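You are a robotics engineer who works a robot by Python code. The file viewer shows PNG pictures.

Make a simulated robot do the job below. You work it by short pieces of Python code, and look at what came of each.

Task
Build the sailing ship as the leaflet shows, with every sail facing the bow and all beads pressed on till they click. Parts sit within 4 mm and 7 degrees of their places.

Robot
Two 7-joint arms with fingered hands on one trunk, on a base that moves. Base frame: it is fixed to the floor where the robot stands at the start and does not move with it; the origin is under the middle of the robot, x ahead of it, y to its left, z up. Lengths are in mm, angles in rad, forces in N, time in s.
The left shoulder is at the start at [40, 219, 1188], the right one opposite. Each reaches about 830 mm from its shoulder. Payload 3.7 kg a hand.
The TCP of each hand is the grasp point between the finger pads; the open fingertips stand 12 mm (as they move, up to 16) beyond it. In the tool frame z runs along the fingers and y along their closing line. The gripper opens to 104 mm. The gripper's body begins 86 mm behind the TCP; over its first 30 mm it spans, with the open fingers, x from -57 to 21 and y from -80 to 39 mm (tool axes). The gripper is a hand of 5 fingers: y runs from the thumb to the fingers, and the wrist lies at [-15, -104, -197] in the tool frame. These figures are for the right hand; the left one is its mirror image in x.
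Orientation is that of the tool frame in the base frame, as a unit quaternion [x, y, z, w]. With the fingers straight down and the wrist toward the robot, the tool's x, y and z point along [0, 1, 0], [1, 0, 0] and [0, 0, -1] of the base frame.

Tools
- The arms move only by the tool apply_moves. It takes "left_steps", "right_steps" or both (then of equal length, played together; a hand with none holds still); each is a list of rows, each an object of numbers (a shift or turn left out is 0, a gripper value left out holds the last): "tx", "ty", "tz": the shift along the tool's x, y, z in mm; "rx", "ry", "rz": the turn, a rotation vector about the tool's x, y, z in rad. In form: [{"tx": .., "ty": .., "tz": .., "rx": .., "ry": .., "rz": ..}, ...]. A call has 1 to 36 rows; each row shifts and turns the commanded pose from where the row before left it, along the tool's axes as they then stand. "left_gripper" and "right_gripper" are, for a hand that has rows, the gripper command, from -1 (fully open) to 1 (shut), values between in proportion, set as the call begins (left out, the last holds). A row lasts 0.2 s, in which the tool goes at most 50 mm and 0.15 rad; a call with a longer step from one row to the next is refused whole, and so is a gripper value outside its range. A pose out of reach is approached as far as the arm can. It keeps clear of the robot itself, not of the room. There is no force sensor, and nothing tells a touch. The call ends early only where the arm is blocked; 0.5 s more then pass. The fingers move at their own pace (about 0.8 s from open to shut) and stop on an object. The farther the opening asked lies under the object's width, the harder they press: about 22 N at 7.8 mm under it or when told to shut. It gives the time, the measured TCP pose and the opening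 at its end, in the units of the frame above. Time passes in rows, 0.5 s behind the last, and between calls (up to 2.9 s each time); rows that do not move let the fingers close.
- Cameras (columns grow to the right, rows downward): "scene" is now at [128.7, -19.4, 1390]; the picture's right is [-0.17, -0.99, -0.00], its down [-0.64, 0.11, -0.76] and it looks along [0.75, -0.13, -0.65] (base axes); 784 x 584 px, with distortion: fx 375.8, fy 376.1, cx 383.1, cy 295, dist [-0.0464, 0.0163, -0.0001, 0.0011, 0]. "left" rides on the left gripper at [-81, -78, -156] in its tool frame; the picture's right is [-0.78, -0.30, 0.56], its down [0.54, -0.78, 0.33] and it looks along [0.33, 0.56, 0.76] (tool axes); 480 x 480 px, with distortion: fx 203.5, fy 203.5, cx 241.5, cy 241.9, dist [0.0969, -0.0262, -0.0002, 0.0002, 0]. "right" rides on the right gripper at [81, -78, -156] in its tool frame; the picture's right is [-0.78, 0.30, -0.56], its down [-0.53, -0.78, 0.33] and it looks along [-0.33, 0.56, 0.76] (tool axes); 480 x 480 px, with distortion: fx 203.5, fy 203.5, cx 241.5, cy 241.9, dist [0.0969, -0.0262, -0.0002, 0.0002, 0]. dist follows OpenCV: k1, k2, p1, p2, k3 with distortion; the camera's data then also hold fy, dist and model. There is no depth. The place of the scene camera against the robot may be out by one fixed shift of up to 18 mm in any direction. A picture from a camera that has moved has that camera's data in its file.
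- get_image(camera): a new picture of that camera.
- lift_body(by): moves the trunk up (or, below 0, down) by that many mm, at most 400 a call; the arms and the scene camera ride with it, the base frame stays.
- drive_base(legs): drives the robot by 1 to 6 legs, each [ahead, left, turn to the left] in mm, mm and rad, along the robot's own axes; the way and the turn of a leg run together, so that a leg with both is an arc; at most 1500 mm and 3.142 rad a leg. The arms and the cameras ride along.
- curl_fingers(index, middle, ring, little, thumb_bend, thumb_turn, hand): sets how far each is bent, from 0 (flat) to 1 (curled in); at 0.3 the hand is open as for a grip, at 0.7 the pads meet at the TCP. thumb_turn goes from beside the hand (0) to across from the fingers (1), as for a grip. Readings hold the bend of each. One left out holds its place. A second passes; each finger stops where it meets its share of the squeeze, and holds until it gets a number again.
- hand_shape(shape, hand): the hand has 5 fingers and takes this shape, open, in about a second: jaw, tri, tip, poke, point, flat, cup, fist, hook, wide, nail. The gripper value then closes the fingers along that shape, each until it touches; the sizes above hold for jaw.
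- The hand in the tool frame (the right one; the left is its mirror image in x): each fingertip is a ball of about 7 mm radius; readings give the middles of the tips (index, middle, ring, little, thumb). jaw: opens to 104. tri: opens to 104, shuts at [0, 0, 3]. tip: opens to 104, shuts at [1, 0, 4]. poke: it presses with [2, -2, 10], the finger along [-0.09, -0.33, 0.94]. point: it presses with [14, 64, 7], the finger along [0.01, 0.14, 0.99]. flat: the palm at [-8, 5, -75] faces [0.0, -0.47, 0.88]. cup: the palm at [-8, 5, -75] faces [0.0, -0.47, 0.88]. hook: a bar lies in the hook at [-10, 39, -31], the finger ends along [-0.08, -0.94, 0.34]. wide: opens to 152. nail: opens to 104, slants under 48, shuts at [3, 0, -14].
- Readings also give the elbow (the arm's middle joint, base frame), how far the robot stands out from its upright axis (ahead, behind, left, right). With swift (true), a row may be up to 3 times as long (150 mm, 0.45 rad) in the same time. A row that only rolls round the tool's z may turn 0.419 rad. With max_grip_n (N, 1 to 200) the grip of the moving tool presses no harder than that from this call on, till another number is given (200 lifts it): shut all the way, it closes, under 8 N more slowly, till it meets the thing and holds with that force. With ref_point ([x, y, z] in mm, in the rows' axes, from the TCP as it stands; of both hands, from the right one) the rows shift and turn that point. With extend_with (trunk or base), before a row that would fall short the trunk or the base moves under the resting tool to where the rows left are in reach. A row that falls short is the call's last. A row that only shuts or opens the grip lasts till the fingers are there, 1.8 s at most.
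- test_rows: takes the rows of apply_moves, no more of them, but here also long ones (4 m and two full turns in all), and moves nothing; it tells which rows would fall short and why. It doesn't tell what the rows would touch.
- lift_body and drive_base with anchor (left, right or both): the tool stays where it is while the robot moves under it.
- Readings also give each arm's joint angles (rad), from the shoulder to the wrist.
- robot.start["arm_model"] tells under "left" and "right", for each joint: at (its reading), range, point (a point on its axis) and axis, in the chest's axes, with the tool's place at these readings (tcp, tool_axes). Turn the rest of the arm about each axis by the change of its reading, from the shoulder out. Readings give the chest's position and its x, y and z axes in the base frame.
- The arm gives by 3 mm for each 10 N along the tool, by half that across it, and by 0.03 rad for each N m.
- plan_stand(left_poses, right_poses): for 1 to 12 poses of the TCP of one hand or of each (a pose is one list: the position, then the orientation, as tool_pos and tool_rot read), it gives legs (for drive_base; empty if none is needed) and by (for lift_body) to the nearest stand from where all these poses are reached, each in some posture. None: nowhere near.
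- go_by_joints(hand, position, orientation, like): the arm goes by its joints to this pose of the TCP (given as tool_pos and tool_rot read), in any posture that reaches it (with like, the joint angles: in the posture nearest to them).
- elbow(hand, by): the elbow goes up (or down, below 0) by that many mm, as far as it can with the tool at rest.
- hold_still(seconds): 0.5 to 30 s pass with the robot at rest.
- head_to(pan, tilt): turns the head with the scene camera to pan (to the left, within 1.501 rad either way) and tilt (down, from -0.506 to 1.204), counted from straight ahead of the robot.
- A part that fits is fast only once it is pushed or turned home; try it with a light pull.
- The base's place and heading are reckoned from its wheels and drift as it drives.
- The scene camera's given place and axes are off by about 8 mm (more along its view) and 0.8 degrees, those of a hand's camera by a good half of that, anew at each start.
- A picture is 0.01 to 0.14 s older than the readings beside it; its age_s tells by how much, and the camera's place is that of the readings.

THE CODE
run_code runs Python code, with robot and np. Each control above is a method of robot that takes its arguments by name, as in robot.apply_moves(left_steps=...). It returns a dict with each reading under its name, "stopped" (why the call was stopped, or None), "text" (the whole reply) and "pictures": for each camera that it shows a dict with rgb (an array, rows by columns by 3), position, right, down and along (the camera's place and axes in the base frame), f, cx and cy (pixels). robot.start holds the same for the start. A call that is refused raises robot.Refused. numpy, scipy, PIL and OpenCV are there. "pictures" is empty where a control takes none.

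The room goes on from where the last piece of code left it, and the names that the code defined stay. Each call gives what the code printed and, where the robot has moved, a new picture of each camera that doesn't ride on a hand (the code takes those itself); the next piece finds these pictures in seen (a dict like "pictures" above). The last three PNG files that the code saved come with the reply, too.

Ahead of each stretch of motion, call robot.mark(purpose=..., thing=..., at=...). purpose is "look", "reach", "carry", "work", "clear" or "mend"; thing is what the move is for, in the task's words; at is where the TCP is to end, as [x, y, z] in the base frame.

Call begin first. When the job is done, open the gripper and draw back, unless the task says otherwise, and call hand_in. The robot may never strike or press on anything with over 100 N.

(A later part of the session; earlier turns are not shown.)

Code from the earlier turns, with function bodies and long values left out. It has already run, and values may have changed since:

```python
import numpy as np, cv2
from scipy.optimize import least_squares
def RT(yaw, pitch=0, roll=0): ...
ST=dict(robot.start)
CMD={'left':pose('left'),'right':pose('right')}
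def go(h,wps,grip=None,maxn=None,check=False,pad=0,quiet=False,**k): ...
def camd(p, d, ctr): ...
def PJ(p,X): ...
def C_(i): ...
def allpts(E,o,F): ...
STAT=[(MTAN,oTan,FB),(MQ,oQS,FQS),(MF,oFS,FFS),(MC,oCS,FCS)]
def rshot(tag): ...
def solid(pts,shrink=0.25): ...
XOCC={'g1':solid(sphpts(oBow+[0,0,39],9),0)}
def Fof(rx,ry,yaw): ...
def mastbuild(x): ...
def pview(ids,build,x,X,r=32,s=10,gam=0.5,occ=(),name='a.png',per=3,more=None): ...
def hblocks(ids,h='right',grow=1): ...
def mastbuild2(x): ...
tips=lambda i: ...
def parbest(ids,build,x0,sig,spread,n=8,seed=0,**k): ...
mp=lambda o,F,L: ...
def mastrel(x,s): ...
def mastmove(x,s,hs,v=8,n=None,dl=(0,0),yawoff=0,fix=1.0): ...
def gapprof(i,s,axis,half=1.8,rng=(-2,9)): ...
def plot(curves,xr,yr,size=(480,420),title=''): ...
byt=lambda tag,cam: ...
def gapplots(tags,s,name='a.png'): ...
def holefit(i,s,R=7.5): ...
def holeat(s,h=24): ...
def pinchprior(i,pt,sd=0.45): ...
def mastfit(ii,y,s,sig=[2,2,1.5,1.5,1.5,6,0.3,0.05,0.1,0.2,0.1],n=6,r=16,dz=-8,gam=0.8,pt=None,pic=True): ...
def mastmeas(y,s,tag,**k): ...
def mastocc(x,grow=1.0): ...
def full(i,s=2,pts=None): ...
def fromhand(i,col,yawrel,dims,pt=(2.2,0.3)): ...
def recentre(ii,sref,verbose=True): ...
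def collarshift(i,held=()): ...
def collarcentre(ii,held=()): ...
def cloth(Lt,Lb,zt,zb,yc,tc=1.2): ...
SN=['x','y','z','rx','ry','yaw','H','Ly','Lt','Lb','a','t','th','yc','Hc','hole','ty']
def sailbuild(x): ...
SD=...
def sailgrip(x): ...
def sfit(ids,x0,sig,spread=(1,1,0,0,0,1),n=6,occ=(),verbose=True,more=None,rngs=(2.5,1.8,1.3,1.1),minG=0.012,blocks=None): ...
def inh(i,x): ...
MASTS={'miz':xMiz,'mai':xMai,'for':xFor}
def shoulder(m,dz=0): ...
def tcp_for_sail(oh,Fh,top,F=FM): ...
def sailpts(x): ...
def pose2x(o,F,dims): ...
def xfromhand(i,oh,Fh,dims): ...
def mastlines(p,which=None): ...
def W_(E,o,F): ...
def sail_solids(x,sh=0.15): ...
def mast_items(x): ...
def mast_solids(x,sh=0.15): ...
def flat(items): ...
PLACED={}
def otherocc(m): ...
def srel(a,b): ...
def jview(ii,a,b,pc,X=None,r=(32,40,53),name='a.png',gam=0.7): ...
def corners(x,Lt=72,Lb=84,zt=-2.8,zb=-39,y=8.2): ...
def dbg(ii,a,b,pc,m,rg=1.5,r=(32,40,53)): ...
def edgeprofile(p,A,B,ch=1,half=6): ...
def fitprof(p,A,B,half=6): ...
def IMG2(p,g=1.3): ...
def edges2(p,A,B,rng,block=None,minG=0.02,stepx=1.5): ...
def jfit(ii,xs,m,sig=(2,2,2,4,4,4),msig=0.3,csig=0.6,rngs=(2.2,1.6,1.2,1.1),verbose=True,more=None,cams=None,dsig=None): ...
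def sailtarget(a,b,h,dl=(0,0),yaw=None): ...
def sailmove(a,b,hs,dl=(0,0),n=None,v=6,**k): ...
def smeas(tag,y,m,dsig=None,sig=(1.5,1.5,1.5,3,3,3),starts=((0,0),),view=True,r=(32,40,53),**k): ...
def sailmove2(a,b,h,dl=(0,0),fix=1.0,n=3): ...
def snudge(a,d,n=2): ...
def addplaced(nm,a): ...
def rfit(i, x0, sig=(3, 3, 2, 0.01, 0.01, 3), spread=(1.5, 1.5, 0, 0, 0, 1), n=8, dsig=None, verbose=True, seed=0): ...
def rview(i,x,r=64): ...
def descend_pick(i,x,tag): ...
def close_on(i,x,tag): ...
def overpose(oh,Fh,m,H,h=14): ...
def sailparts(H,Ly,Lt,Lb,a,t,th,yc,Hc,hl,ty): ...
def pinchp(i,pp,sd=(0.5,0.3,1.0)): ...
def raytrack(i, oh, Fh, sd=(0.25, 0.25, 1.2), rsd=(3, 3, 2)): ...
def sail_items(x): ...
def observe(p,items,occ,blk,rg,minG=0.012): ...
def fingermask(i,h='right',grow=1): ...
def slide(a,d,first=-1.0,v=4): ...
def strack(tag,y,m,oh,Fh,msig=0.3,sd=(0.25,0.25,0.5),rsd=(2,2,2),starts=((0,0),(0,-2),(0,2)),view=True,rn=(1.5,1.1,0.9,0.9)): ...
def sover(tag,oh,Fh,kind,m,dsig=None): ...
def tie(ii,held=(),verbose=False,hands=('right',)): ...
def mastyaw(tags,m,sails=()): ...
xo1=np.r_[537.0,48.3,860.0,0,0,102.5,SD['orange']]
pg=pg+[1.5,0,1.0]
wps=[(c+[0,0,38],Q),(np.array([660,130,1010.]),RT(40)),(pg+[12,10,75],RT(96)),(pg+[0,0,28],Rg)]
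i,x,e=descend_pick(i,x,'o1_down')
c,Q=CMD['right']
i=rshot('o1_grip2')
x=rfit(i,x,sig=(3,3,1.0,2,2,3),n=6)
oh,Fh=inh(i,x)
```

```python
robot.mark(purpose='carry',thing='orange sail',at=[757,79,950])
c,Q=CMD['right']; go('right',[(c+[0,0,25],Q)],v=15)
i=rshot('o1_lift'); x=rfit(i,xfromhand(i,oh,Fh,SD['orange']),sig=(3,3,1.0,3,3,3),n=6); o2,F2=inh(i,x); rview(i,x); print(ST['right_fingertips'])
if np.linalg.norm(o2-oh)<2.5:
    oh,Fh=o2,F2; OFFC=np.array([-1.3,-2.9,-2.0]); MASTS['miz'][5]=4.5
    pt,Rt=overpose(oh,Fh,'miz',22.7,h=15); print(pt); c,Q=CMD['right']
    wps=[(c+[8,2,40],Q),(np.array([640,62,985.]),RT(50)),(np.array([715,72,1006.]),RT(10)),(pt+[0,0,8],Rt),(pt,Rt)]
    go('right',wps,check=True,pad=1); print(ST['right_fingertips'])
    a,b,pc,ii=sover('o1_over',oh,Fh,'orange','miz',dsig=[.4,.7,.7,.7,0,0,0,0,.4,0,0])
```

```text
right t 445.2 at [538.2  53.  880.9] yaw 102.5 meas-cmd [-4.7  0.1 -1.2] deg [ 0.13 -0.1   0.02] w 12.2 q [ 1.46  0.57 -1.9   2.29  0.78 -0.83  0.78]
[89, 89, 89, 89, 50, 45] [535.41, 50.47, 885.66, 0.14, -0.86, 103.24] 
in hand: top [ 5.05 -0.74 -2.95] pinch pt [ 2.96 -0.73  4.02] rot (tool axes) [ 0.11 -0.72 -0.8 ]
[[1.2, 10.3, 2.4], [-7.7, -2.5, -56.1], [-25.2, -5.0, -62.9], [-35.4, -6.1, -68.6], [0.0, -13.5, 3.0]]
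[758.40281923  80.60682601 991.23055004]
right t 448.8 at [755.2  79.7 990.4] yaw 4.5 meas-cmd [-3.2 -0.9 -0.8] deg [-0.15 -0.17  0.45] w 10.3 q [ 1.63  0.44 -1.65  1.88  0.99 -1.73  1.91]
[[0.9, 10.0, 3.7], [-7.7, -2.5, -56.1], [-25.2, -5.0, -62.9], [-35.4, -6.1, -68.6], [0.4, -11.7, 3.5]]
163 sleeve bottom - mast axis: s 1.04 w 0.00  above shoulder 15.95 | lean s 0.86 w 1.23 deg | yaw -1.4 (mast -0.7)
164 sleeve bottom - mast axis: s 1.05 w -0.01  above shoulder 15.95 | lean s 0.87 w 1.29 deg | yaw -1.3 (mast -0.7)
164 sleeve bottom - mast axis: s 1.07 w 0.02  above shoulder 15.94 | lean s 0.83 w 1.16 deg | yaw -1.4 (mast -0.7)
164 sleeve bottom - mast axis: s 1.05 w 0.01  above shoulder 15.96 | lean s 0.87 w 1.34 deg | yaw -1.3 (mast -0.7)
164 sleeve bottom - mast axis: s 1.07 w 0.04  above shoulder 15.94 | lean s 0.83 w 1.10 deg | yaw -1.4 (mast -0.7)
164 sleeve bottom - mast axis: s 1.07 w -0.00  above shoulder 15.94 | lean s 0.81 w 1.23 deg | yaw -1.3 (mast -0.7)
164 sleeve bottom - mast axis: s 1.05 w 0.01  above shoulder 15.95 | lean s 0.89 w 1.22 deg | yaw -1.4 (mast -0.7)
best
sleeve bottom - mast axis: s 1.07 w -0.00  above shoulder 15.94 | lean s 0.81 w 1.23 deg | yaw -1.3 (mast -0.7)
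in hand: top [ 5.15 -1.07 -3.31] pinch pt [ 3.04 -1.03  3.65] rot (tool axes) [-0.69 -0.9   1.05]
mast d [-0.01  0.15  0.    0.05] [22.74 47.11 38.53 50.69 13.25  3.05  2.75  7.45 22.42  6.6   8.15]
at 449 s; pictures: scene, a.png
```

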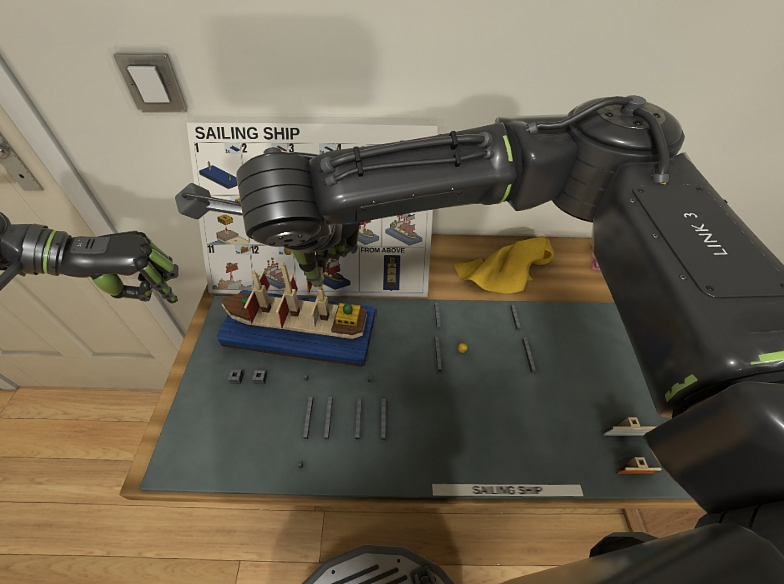

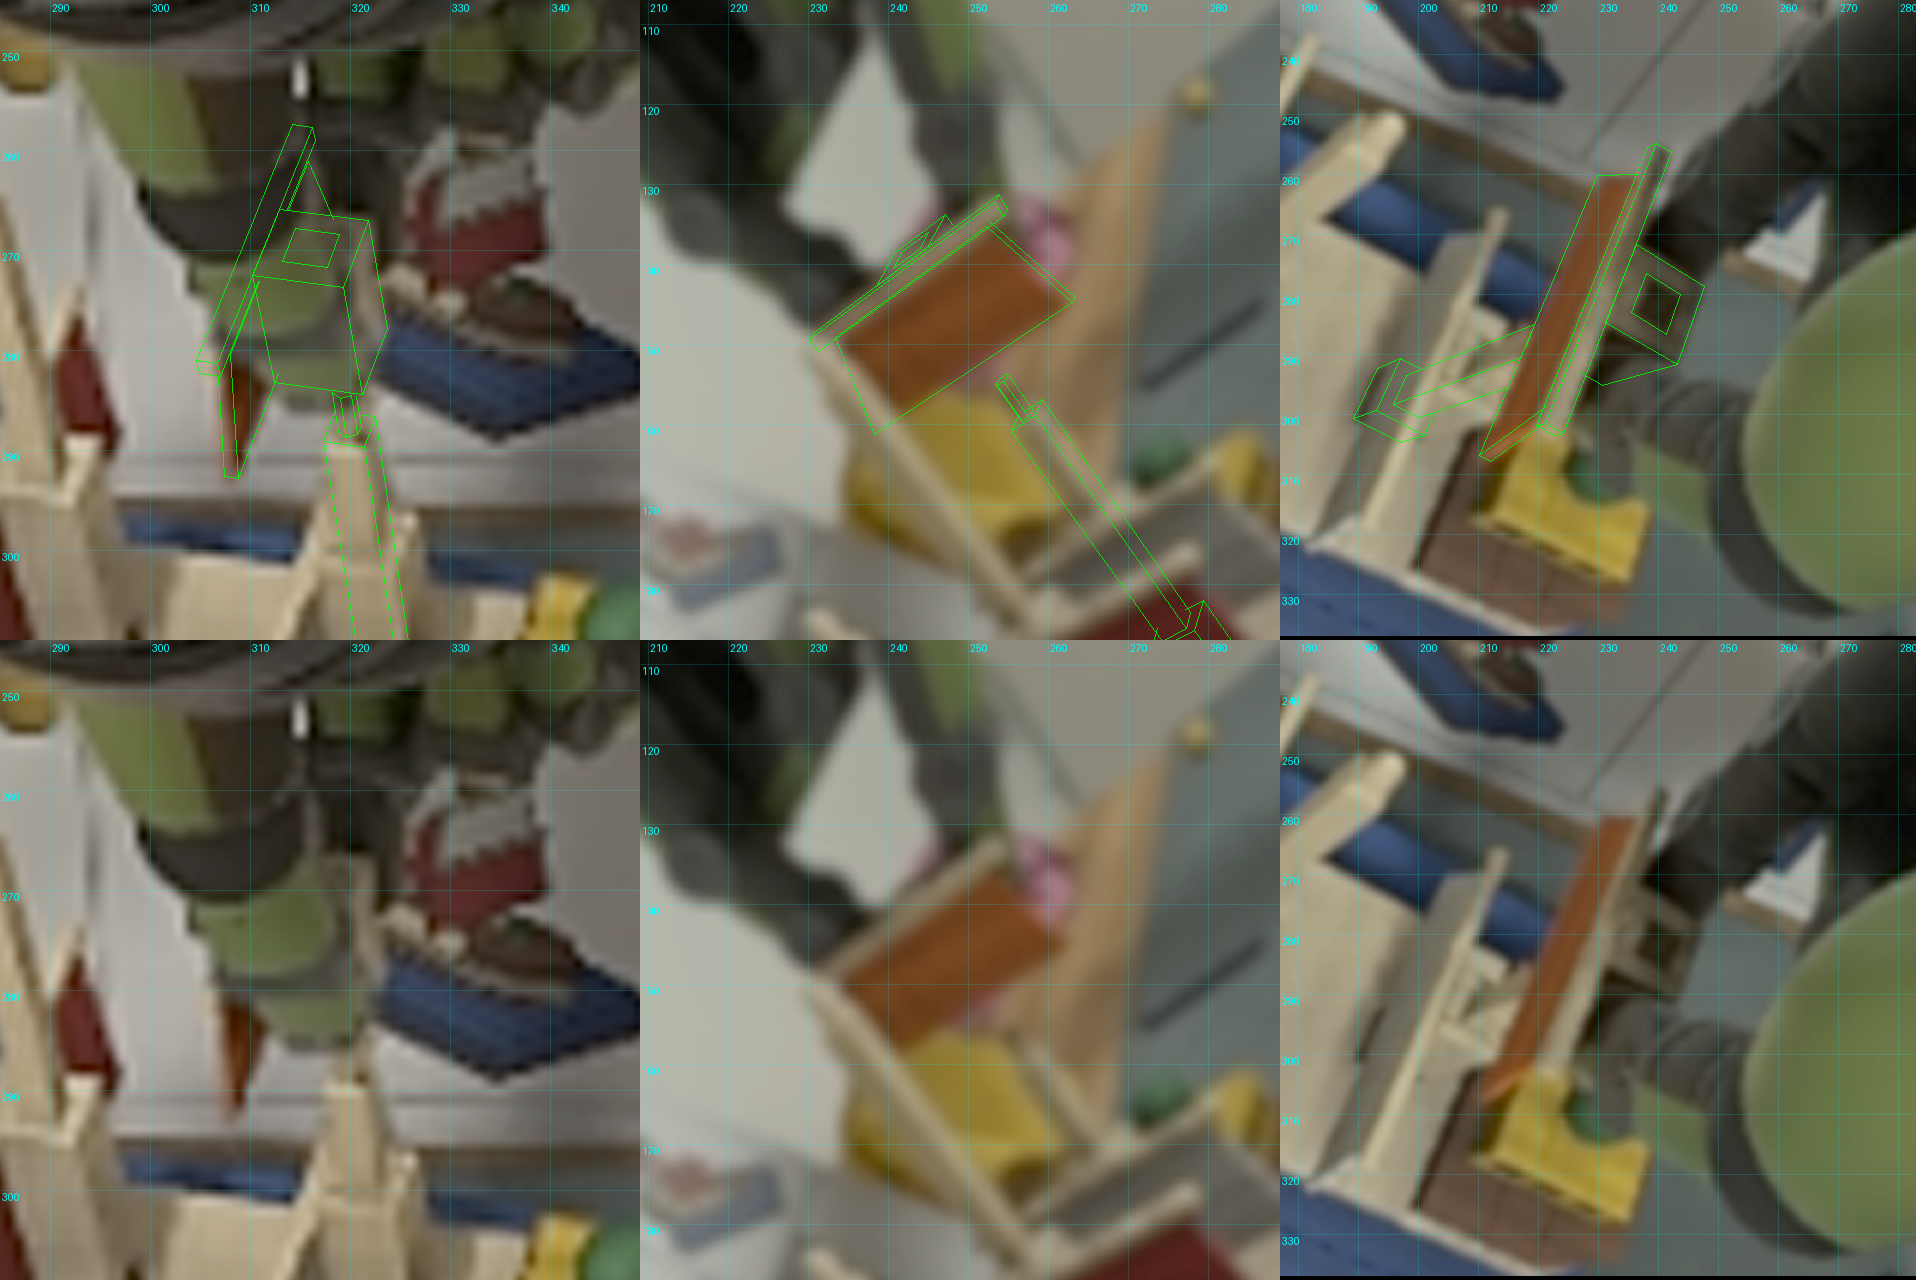

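```python
MASTS['miz']=b.copy(); oh,Fh=inh(ii['right'],a); SD['orange']=list(a[6:])
y=slide(a,[-0.6,0.0,-13.7])
a,b,pc,ii=strack('o1_pin',y,'miz',oh,Fh,sd=(0.4,0.4,0.6))
```

```text
in hand: top [ 5.15 -1.07 -3.31] pinch pt [ 3.04 -1.03  3.65] rot (tool axes) [-0.69 -0.9   1.05]
right t 450.3 at [754.2  79.8 975.9] yaw 4.0 meas-cmd [-4.3 -0.2 -1.6] deg [-0.23 -0.09 -0.03] w 10.3 q [ 1.6   0.43 -1.66  1.88  0.96 -1.72  1.93]
[0.9, 10.0, 3.7] [0.4, -11.7, 3.5]
n [52, 86, 141] med [0.24, 0.29, 0.17] score 152 mast d [ 0.12 -0.02 -0.  ] cam d [-0.1  -0.16 -0.08 -0.25  0.32  0.36] sd [0.32 0.26 0.35 0.44 0.62 0.38]
152 sleeve bottom - mast axis: s 1.23 w 0.96  above shoulder 1.92 | lean s 1.14 w 1.45 deg | yaw -1.7 (mast -0.7)
152 sleeve bottom - mast axis: s 1.23 w 0.93  above shoulder 1.92 | lean s 1.15 w 1.53 deg | yaw -1.6 (mast -0.7)
152 sleeve bottom - mast axis: s 1.18 w 1.11  above shoulder 1.91 | lean s 1.11 w 1.24 deg | yaw -1.8 (mast -0.7)
in hand: top [ 5.37 -1.04 -3.41] pinch pt [ 3.24 -0.95  3.56] rot (tool axes) [-0.99 -1.05  0.97]
at 450 s; pictures: scene, a.png
```

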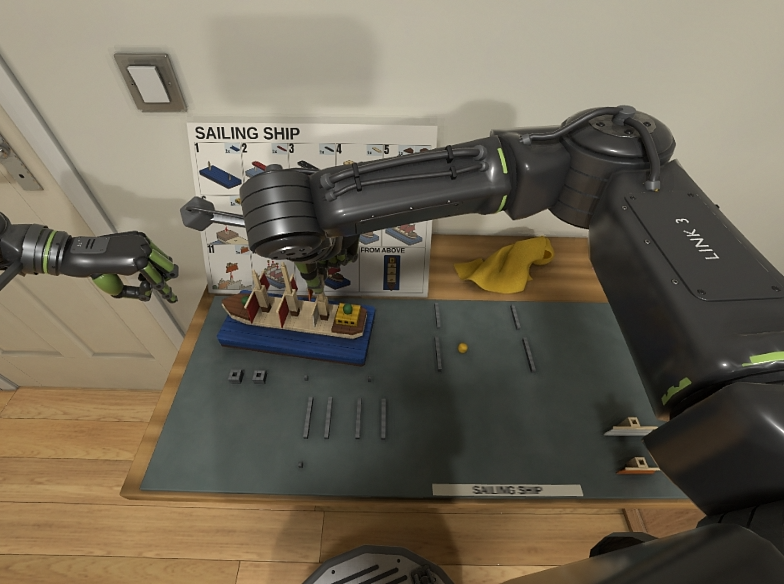

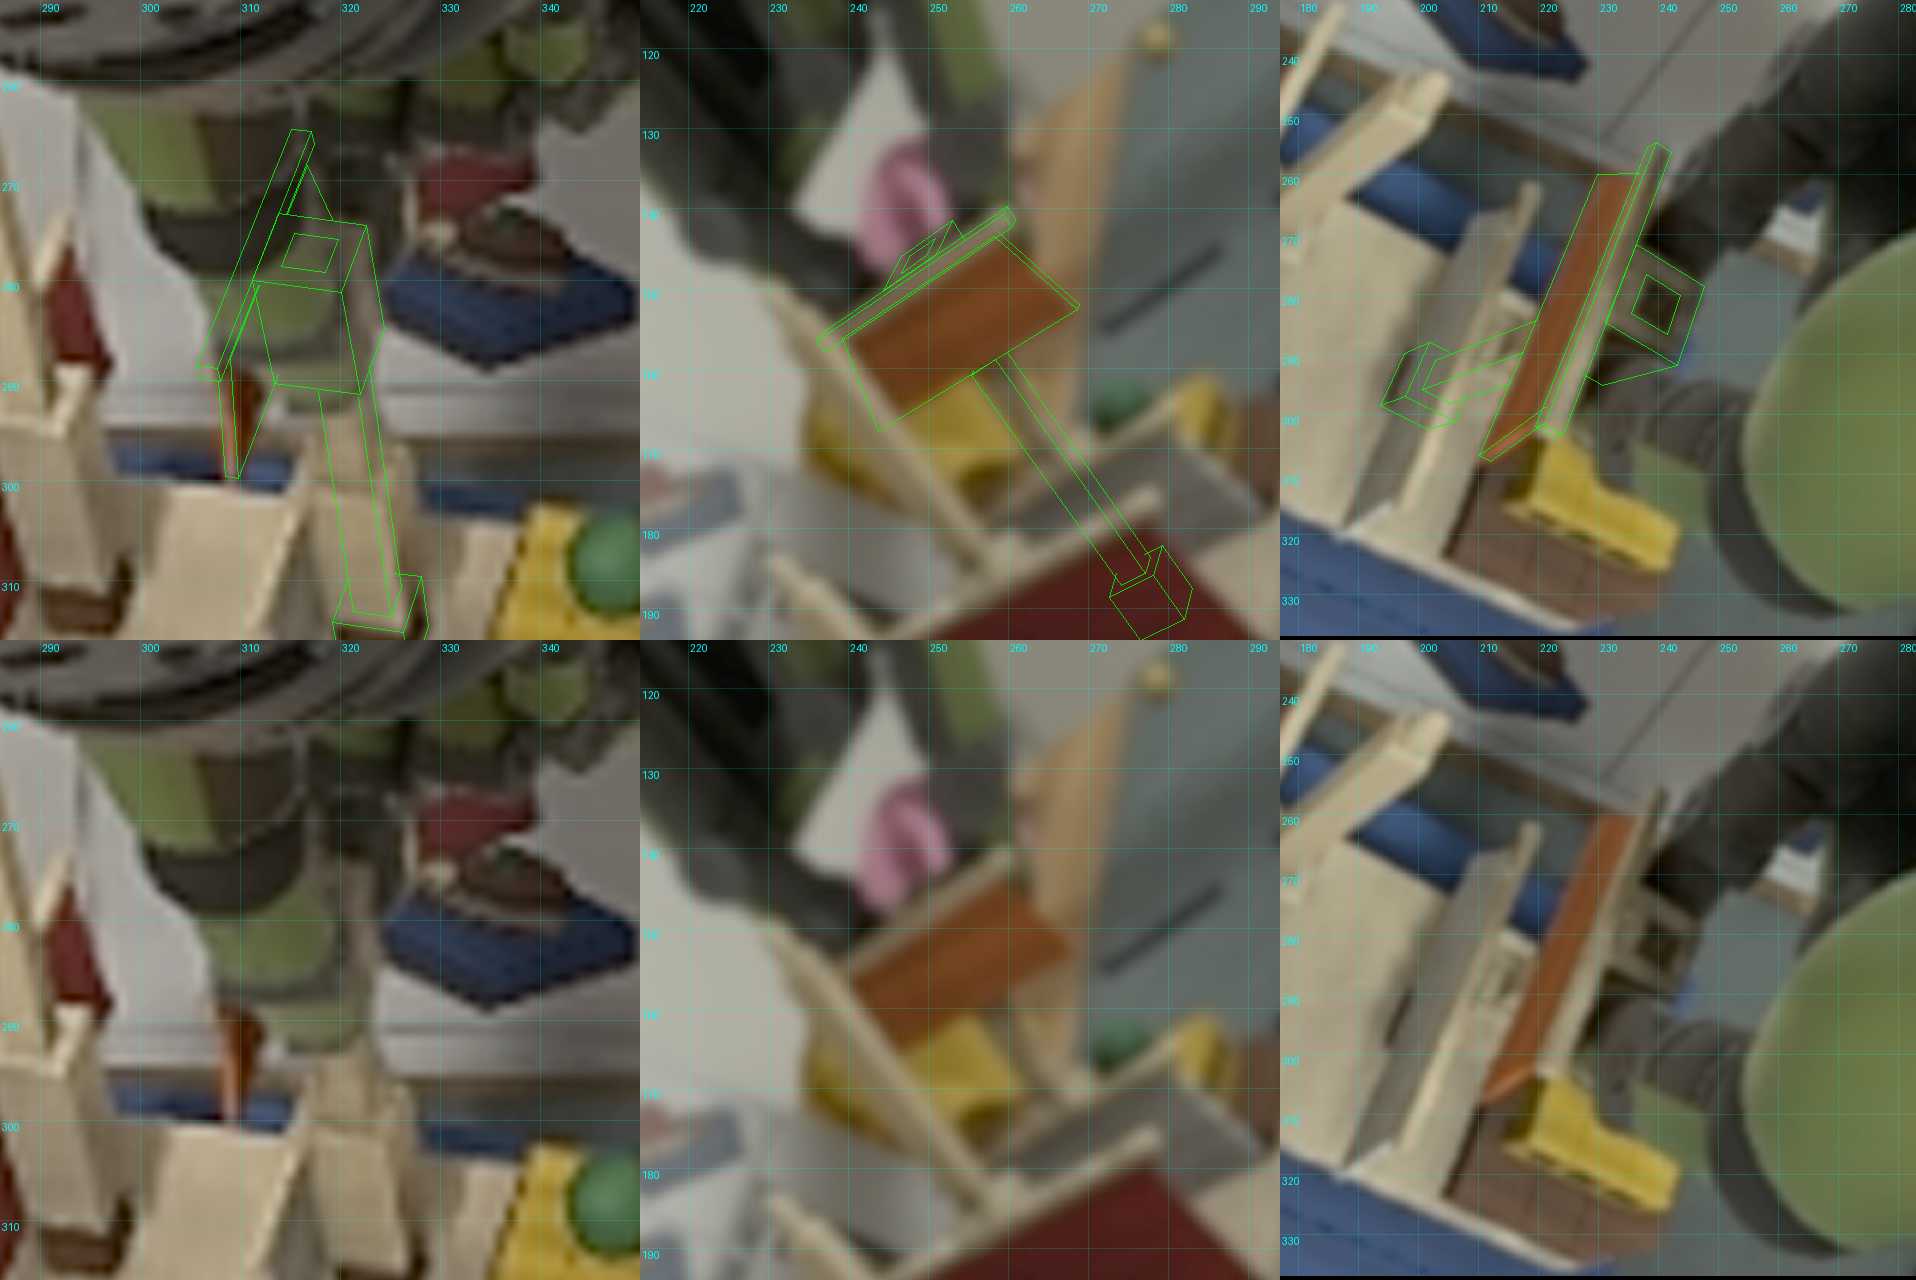

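```python
def otherocc(m,skip=()):
    oc=[solid(allpts(*s_)) for s_ in STAT[:4]]+[XOCC['g1'],XOCC['g2']]
    for k,x in MASTS.items():
        if k!=m: oc+=mast_solids(x,-0.7)
    for k,x in PLACED.items(): oc+=sail_solids(x,0.15 if k in skip else -0.7)
    return oc
def jfit(ii,xs,m,sig=(2,2,2,4,4,4),msig=0.3,csig=0.8,rngs=(2.2,1.6,1.2,1.1),verbose=True,more=None,cams=None,dsig=None,ref=None,xocc=()):
    ref=[k for k in PLACED if k.endswith(m)] if ref is None else ref
    cams=cams or list(ii); ids=[ii[c] for c in cams]; ps=[C_(i) for i in ids]; blks=hblocks(ids,grow=0); xm0=np.array(MASTS[m]); dims=np.array(xs[6:]); oc=otherocc(m,ref)+list(xocc)
    fr=[k for k in range(11) if dsig is not None and dsig[k]>0]; nc=2*len(ids)
    z0=np.r_[xs[:6],0,0,0,np.zeros(nc+len(fr))]; S=np.r_[sig,msig,msig,0.4,[csig]*nc,[dsig[k] for k in fr]]
    rit=sum([sail_items(PLACED[k]) for k in ref],[]); RA,RB=flat(rit) if rit else (np.zeros((0,3)),)*2
    def un(z):
        xm_=xm0.copy(); xm_[3:5]+=z[6:8]; xm_[6]+=z[8]; d=dims.copy(); d[fr]+=z[9+nc:]
        return np.r_[z[:6],d],xm_,[camd(p,np.r_[z[9+2*k]*np.array(p['right'])+z[10+2*k]*np.array(p['down']),0,0,0],None) for k,p in enumerate(ps)]
    cache={}; G0=Fof(*xm0[3:6])
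    def geo(a,b):
        key=(a[6:].tobytes(),b[6:].tobytes())
        if key not in cache: cache[key]=flat(sail_items(np.r_[np.zeros(6),a[6:]])),flat(mast_items(np.r_[np.zeros(6),b[6:]]))
        (A,B),(C,D)=cache[key]; F=Fof(*a[3:6]); G=Fof(*b[3:6]); Dm=G@G0.T
        return np.vstack([a[:3]+A@F.T,b[:3]+C@G.T,b[:3]+(RA-b[:3])@Dm.T]),np.vstack([a[:3]+B@F.T,b[:3]+D@G.T,b[:3]+(RB-b[:3])@Dm.T])
    z=z0.copy()
    for n_,rg in enumerate(rngs):
        a,b,pc=un(z); Dm=Fof(*b[3:6])@G0.T
        it=sail_items(a)+mast_items(b)+[(W_(E,b[:3]-Dm@b[:3],Dm),w) for E,w in rit]; occ=oc+sail_solids(a)+mast_solids(b); cc=0.35 if rg<1.5 else 0.9
        ob=[observe(p,it,occ,blk,rg) for p,blk in zip(pc,blks)]
        def f(z,raw=False):
            a,b,pc=un(z); A,B=geo(a,b); out=[]
            for p,o in zip(pc,ob):
                if o is None: continue
                K,T,U,N,Wt=o; r=((PJ(p,A[K]+T[:,None]*(B[K]-A[K]))-U)*N).sum(1)
                out.append(r if raw else Wt*np.sign(r)*np.sqrt(np.log1p((r/cc)**2))*0.7*cc/0.35)
            if raw: return out
            out.append((z-z0)/S)
            if more: out.append(more(a))
            return np.concatenate(out)
        R=least_squares(f,z,max_nfev=10,x_scale=S); z=R.x
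    raw=f(z,True); sc=sum((o[4]*np.exp(-0.5*(r/0.35)**2)).sum() for o,r in zip([o for o in ob if o is not None],raw))
    a,b,pc=un(z); sd=np.sqrt(np.diag(np.linalg.pinv(R.jac.T@R.jac)))
    if verbose:
        print('n',[len(r) for r in raw],'med',[round(float(np.median(np.abs(r))),2) for r in raw],'score %.0f'%sc,'mast d',np.round(z[6:9],2),'cam d',np.round(z[9:9+nc],2),'sd',np.round(sd[:6],2))
        if fr: print('dims',dict(zip(SN[6:],np.round(a[6:],2).tolist())))
    return a,b,pc,sc
def refit_placed(nm,jj,held=None):
    m=nm.split('_')[1]; x=PLACED.pop(nm); b=MASTS[m]; Fm=Fof(*b[3:6])
    def onmast(a):
        out=[]
        for d in (0,-a[6]):
            q=Fm.T@(a[:3]+Fof(*a[3:6])@[0,0,d]-b[:3]); out+=[q[0]/0.25,q[1]/0.25]
        return np.array(out)
    r=jfit(jj,x,m,sig=(1,1,1,2,2,3),rngs=(1.6,1.2,0.9,0.9),more=onmast,msig=0.05,xocc=sail_solids(held,-1) if held is not None else ()); srel(*r[:2]); print(np.round(r[0][:6]-x[:6],2)); addplaced(nm,r[0]); return r
jo={c:byt('o1_over',c) for c in ('scene','left','right')}
ao=xfromhand(jo['right'],oh,Fh,SD['orange'])
r=refit_placed('white_miz',jo,ao); jview(jo,*r[:3],name='b.png')
for jj in (jo,ii):
    y=xfromhand(jj['right'],oh,Fh,SD['orange'])
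    for ref in ([],None):
        r=jfit(jj,y,'miz',rngs=(1.5,1.1,0.9,0.9),more=raytrack(jj['right'],oh,Fh,(0.4,0.4,0.6),(2,2,2)),ref=ref); srel(*r[:2]); inh(jj['right'],r[0])
```

```text
n [103, 58, 169] med [0.18, 0.2, 0.36] score 151 mast d [-0.    0.01  0.  ] cam d [-0.21 -0.21 -0.08  0.61  0.49  0.51] sd [0.2  0.17 0.48 0.36 0.46 0.32]
sleeve bottom - mast axis: s -0.14 w 0.10  above shoulder -55.33 | lean s 0.24 w -0.01 deg | yaw 0.5 (mast -0.7)
[-0.32 -0.44  0.78  0.32 -0.78 -1.22]
n [52, 91, 145] med [0.27, 0.22, 0.16] score 165 mast d [0.02 0.08 0.06] cam d [-0.1   0.01 -0.36 -0.11  0.48  0.59] sd [0.3  0.25 0.36 0.45 0.52 0.36]
sleeve bottom - mast axis: s 1.07 w 0.19  above shoulder 15.99 | lean s 0.91 w 1.34 deg | yaw -1.4 (mast -0.7)
in hand: top [ 5.14 -1.15 -3.42] pinch pt [ 3.02 -1.11  3.54] rot (tool axes) [-0.72 -0.98  1.1 ]
n [125, 129, 300] med [0.23, 0.24, 0.23] score 281 mast d [0.04 0.11 0.01] cam d [-0.11 -0.15 -0.26  0.39  0.37  0.52] sd [0.25 0.18 0.22 0.45 0.52 0.36]
sleeve bottom - mast axis: s 1.10 w 0.06  above shoulder 15.68 | lean s 0.91 w 1.36 deg | yaw -1.4 (mast -0.7)
in hand: top [ 5.13 -0.99 -3.07] pinch pt [ 3.01 -0.94  3.9 ] rot (tool axes) [-0.72 -0.95  1.1 ]
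n [52, 85, 142] med [0.24, 0.28, 0.17] score 153 mast d [ 0.1  0.  -0. ] cam d [-0.11 -0.19 -0.19 -0.31  0.38  0.47] sd [0.34 0.26 0.38 0.44 0.63 0.38]
sleeve bottom - mast axis: s 1.15 w 1.13  above shoulder 1.99 | lean s 1.12 w 1.38 deg | yaw -1.7 (mast -0.7)
in hand: top [ 5.3  -1.13 -3.48] pinch pt [ 3.17 -1.07  3.48] rot (tool axes) [-0.82 -1.04  1.03]
n [126, 120, 278] med [0.19, 0.27, 0.22] score 258 mast d [ 0.07  0.16 -0.  ] cam d [-0.1  -0.14 -0.33  0.37  0.29  0.52] sd [0.26 0.19 0.24 0.43 0.61 0.37]
sleeve bottom - mast axis: s 1.05 w 1.39  above shoulder 1.62 | lean s 1.10 w 1.21 deg | yaw -1.8 (mast -0.7)
in hand: top [ 5.21 -1.06 -3.11] pinch pt [ 3.09 -1.05  3.85] rot (tool axes) [-0.49 -1.04  1.15]
at 450 s; pictures: b.png
```

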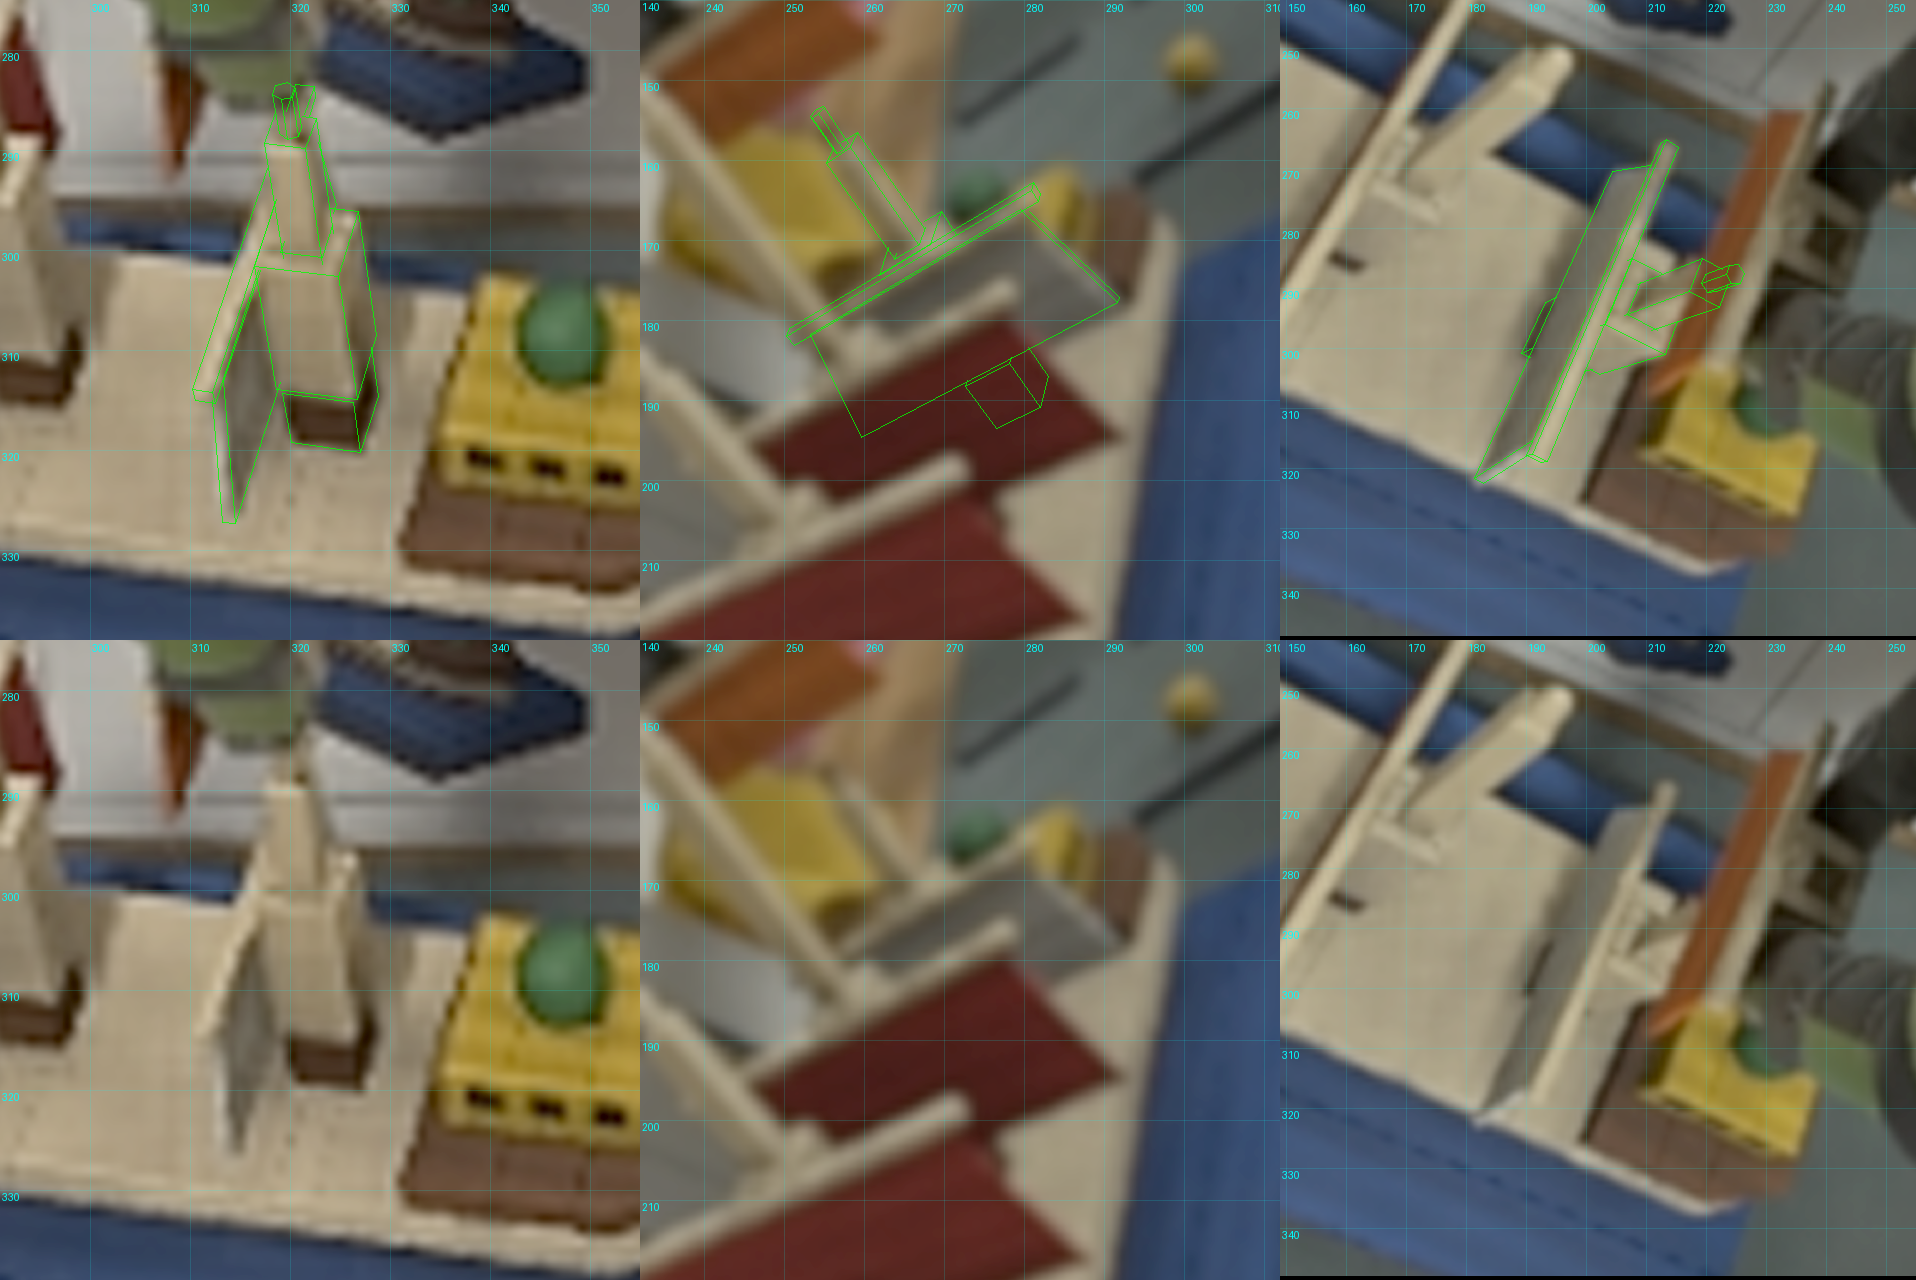

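```python
a=r[0]; oh,Fh=inh(ii['right'],a)
y=snudge(a,[-1.0,-1.2,-0.2])
a,b,pc,ii=strack('o1_pin2',y,'miz',oh,Fh,sd=(0.4,0.4,0.6),view=False)
```

```text
in hand: top [ 5.21 -1.06 -3.11] pinch pt [ 3.09 -1.05  3.85] rot (tool axes) [-0.49 -1.04  1.15]
right t 451.0 at [755.   79.4 975.7] yaw 4.0 meas-cmd [-4.7  0.3 -1.6] deg [-0.22 -0.25 -0.03] w 10.3 q [ 1.6   0.44 -1.66  1.88  0.96 -1.72  1.93]
[0.9, 10.0, 3.7] [0.4, -11.7, 3.5]
n [114, 112, 297] med [0.18, 0.24, 0.24] score 265 mast d [0.06 0.16 0.  ] cam d [-0.15 -0.1  -0.22  0.35  0.28  0.66] sd [0.25 0.18 0.24 0.43 0.6  0.36]
265 sleeve bottom - mast axis: s -0.75 w -0.78  above shoulder 1.39 | lean s 1.04 w 1.38 deg | yaw -1.6 (mast -0.7)
264 sleeve bottom - mast axis: s -0.75 w -0.81  above shoulder 1.39 | lean s 1.04 w 1.46 deg | yaw -1.6 (mast -0.7)
265 sleeve bottom - mast axis: s -0.75 w -0.75  above shoulder 1.39 | lean s 1.04 w 1.31 deg | yaw -1.7 (mast -0.7)
in hand: top [ 5.06 -1.07 -2.91] pinch pt [ 2.93 -1.01  4.05] rot (tool axes) [-0.72 -1.02  0.97]
at 451 s; pictures: scene
```

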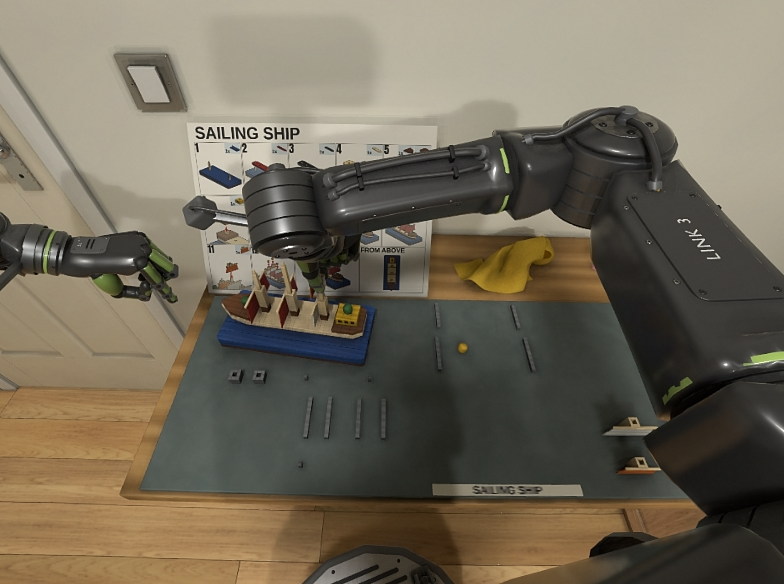

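```python
y=slide(a,[0.6,0.6,-5.2],first=-0.1,v=1.5)
a,b,pc,ii=strack('o1_in',y,'miz',oh,Fh,msig=0.8,sd=(1,1,1.5),rsd=(4,4,4),rn=(2.2,1.5,1.1,0.9))
```

```text
right t 452.6 at [755.5  78.4 970.6] yaw 4.0 meas-cmd [-3.6 -1.3 -1.5] deg [-0.22 -0.25 -0.03] w 9.1 q [ 1.59  0.44 -1.67  1.87  0.95 -1.71  1.93]
[0.3, 10.9, 4.2] [-0.1, -12.8, 3.0]
n [122, 119, 279] med [0.25, 0.23, 0.32] score 239 mast d [ 0.43  0.26 -0.  ] cam d [-0.58 -0.12 -0.15  0.61  0.37  0.49] sd [0.33 0.23 0.27 0.55 0.62 0.44]
239 sleeve bottom - mast axis: s 0.06 w -0.36  above shoulder -4.38 | lean s -1.61 w -1.36 deg | yaw 0.4 (mast -0.7)
239 sleeve bottom - mast axis: s 0.06 w -0.40  above shoulder -4.31 | lean s -1.46 w -1.24 deg | yaw 0.6 (mast -0.7)
239 sleeve bottom - mast axis: s 0.06 w -0.34  above shoulder -4.38 | lean s -1.63 w -1.47 deg | yaw 0.3 (mast -0.7)
in hand: top [ 3.81  0.33 -1.93] pinch pt [2.05 0.1  5.13] rot (tool axes) [ 2.15  1.98 -1.09]
at 453 s; pictures: scene, a.png
```

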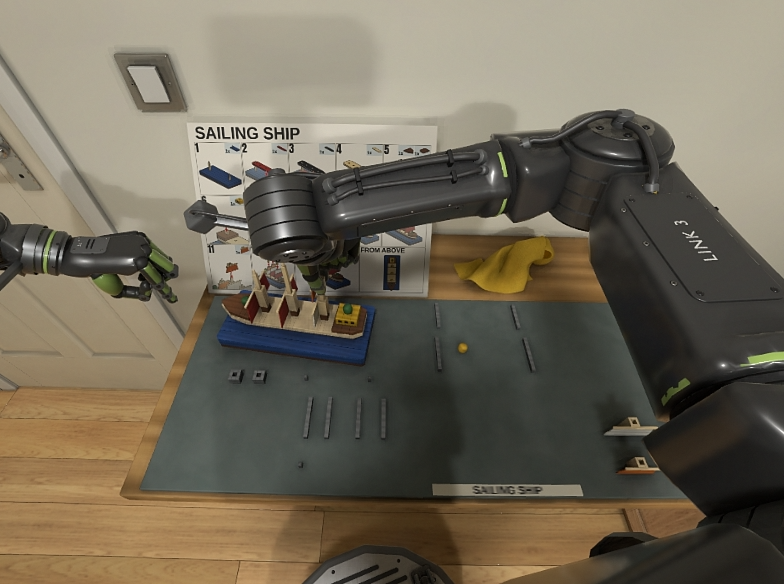

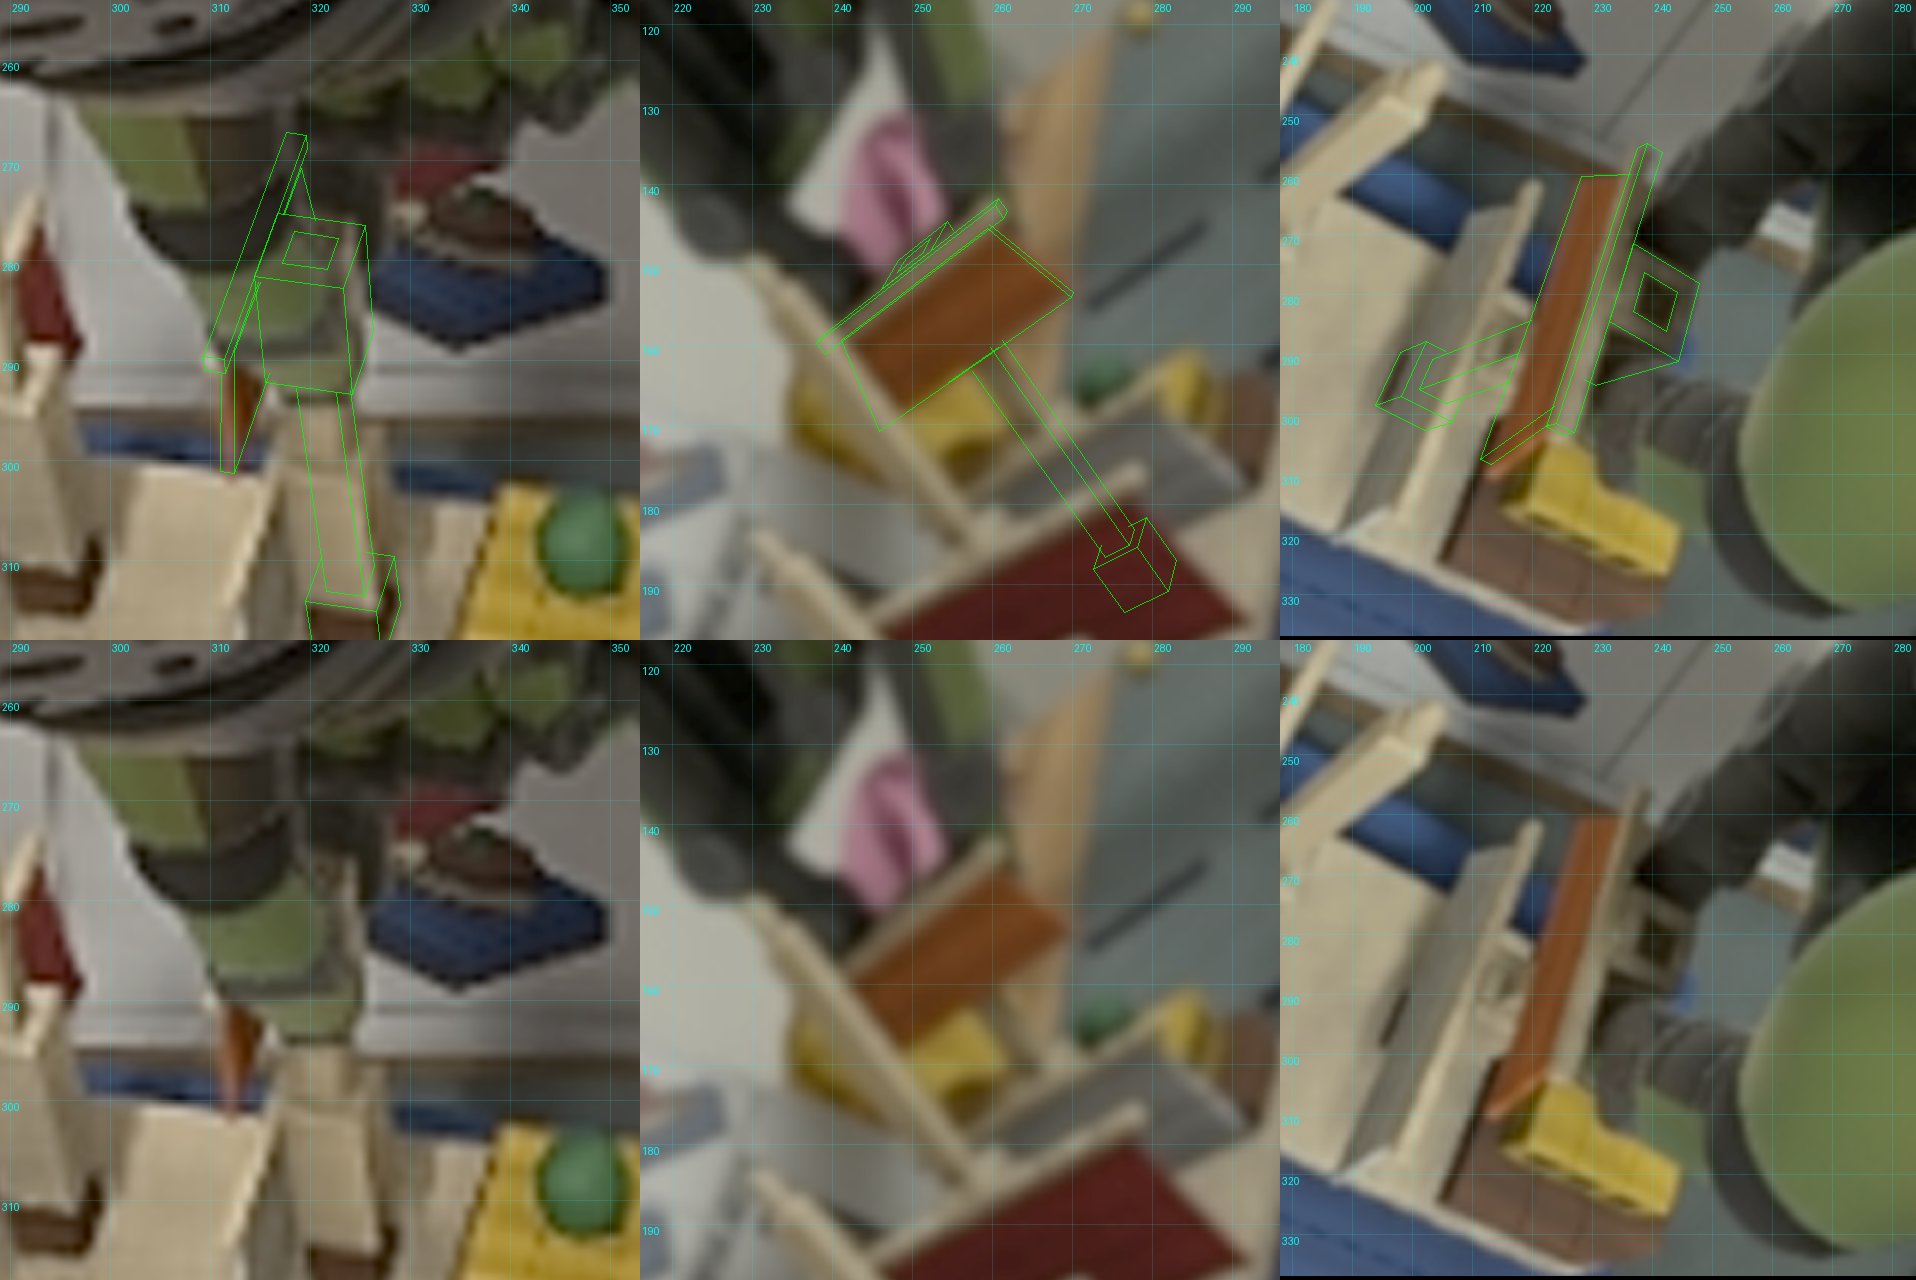

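```python
def multifit(ii,y,m,n=12,spread=(0.7,0.7,1.2,3,3,2),seed=0,msig=0.8,show=5,**k):
    rg_=np.random.default_rng(seed); rs=[]
    for j in range(n):
        z=y.copy(); z[:6]+=(j>0)*rg_.normal(size=6)*np.array(spread); rs.append(jfit(ii,z,m,sig=(2,2,3,6,6,6),msig=msig,rngs=(2.0,1.4,1.0,0.9),verbose=False,**k))
    rs.sort(key=lambda r:-r[3])
    for r in rs[:show]: print(round(r[3]),end=' '); srel(*r[:2])
    inh(ii['right'],rs[0][0]); print('mast d',np.round((rs[0][1]-MASTS[m])[3:7],2)); return rs[0]
y=a.copy(); y[2]+=1.5; y[4]+=2
r=multifit(ii,y,'miz',n=14); jview(ii,*r[:3],r=(20,26,36))
```

```text
247 sleeve bottom - mast axis: s -0.83 w -0.10  above shoulder -3.80 | lean s 1.46 w -1.65 deg | yaw 3.0 (mast -0.7)
247 sleeve bottom - mast axis: s -0.78 w 0.03  above shoulder -3.76 | lean s 1.40 w -1.82 deg | yaw 2.9 (mast -0.7)
247 sleeve bottom - mast axis: s -0.28 w 1.27  above shoulder -3.68 | lean s 1.82 w -1.96 deg | yaw 2.5 (mast -0.7)
246 sleeve bottom - mast axis: s -0.79 w -0.07  above shoulder -3.75 | lean s 1.49 w -1.57 deg | yaw 3.0 (mast -0.7)
246 sleeve bottom - mast axis: s -0.77 w -0.06  above shoulder -3.72 | lean s 1.54 w -1.58 deg | yaw 3.0 (mast -0.7)
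in hand: top [ 4.49  0.2  -2.51] pinch pt [2.33 0.03 4.44] rot (tool axes) [ 2.49 -1.27 -3.7 ]
mast d [ 0.2   0.25  0.   -0.  ]
at 453 s; pictures: a.png
```

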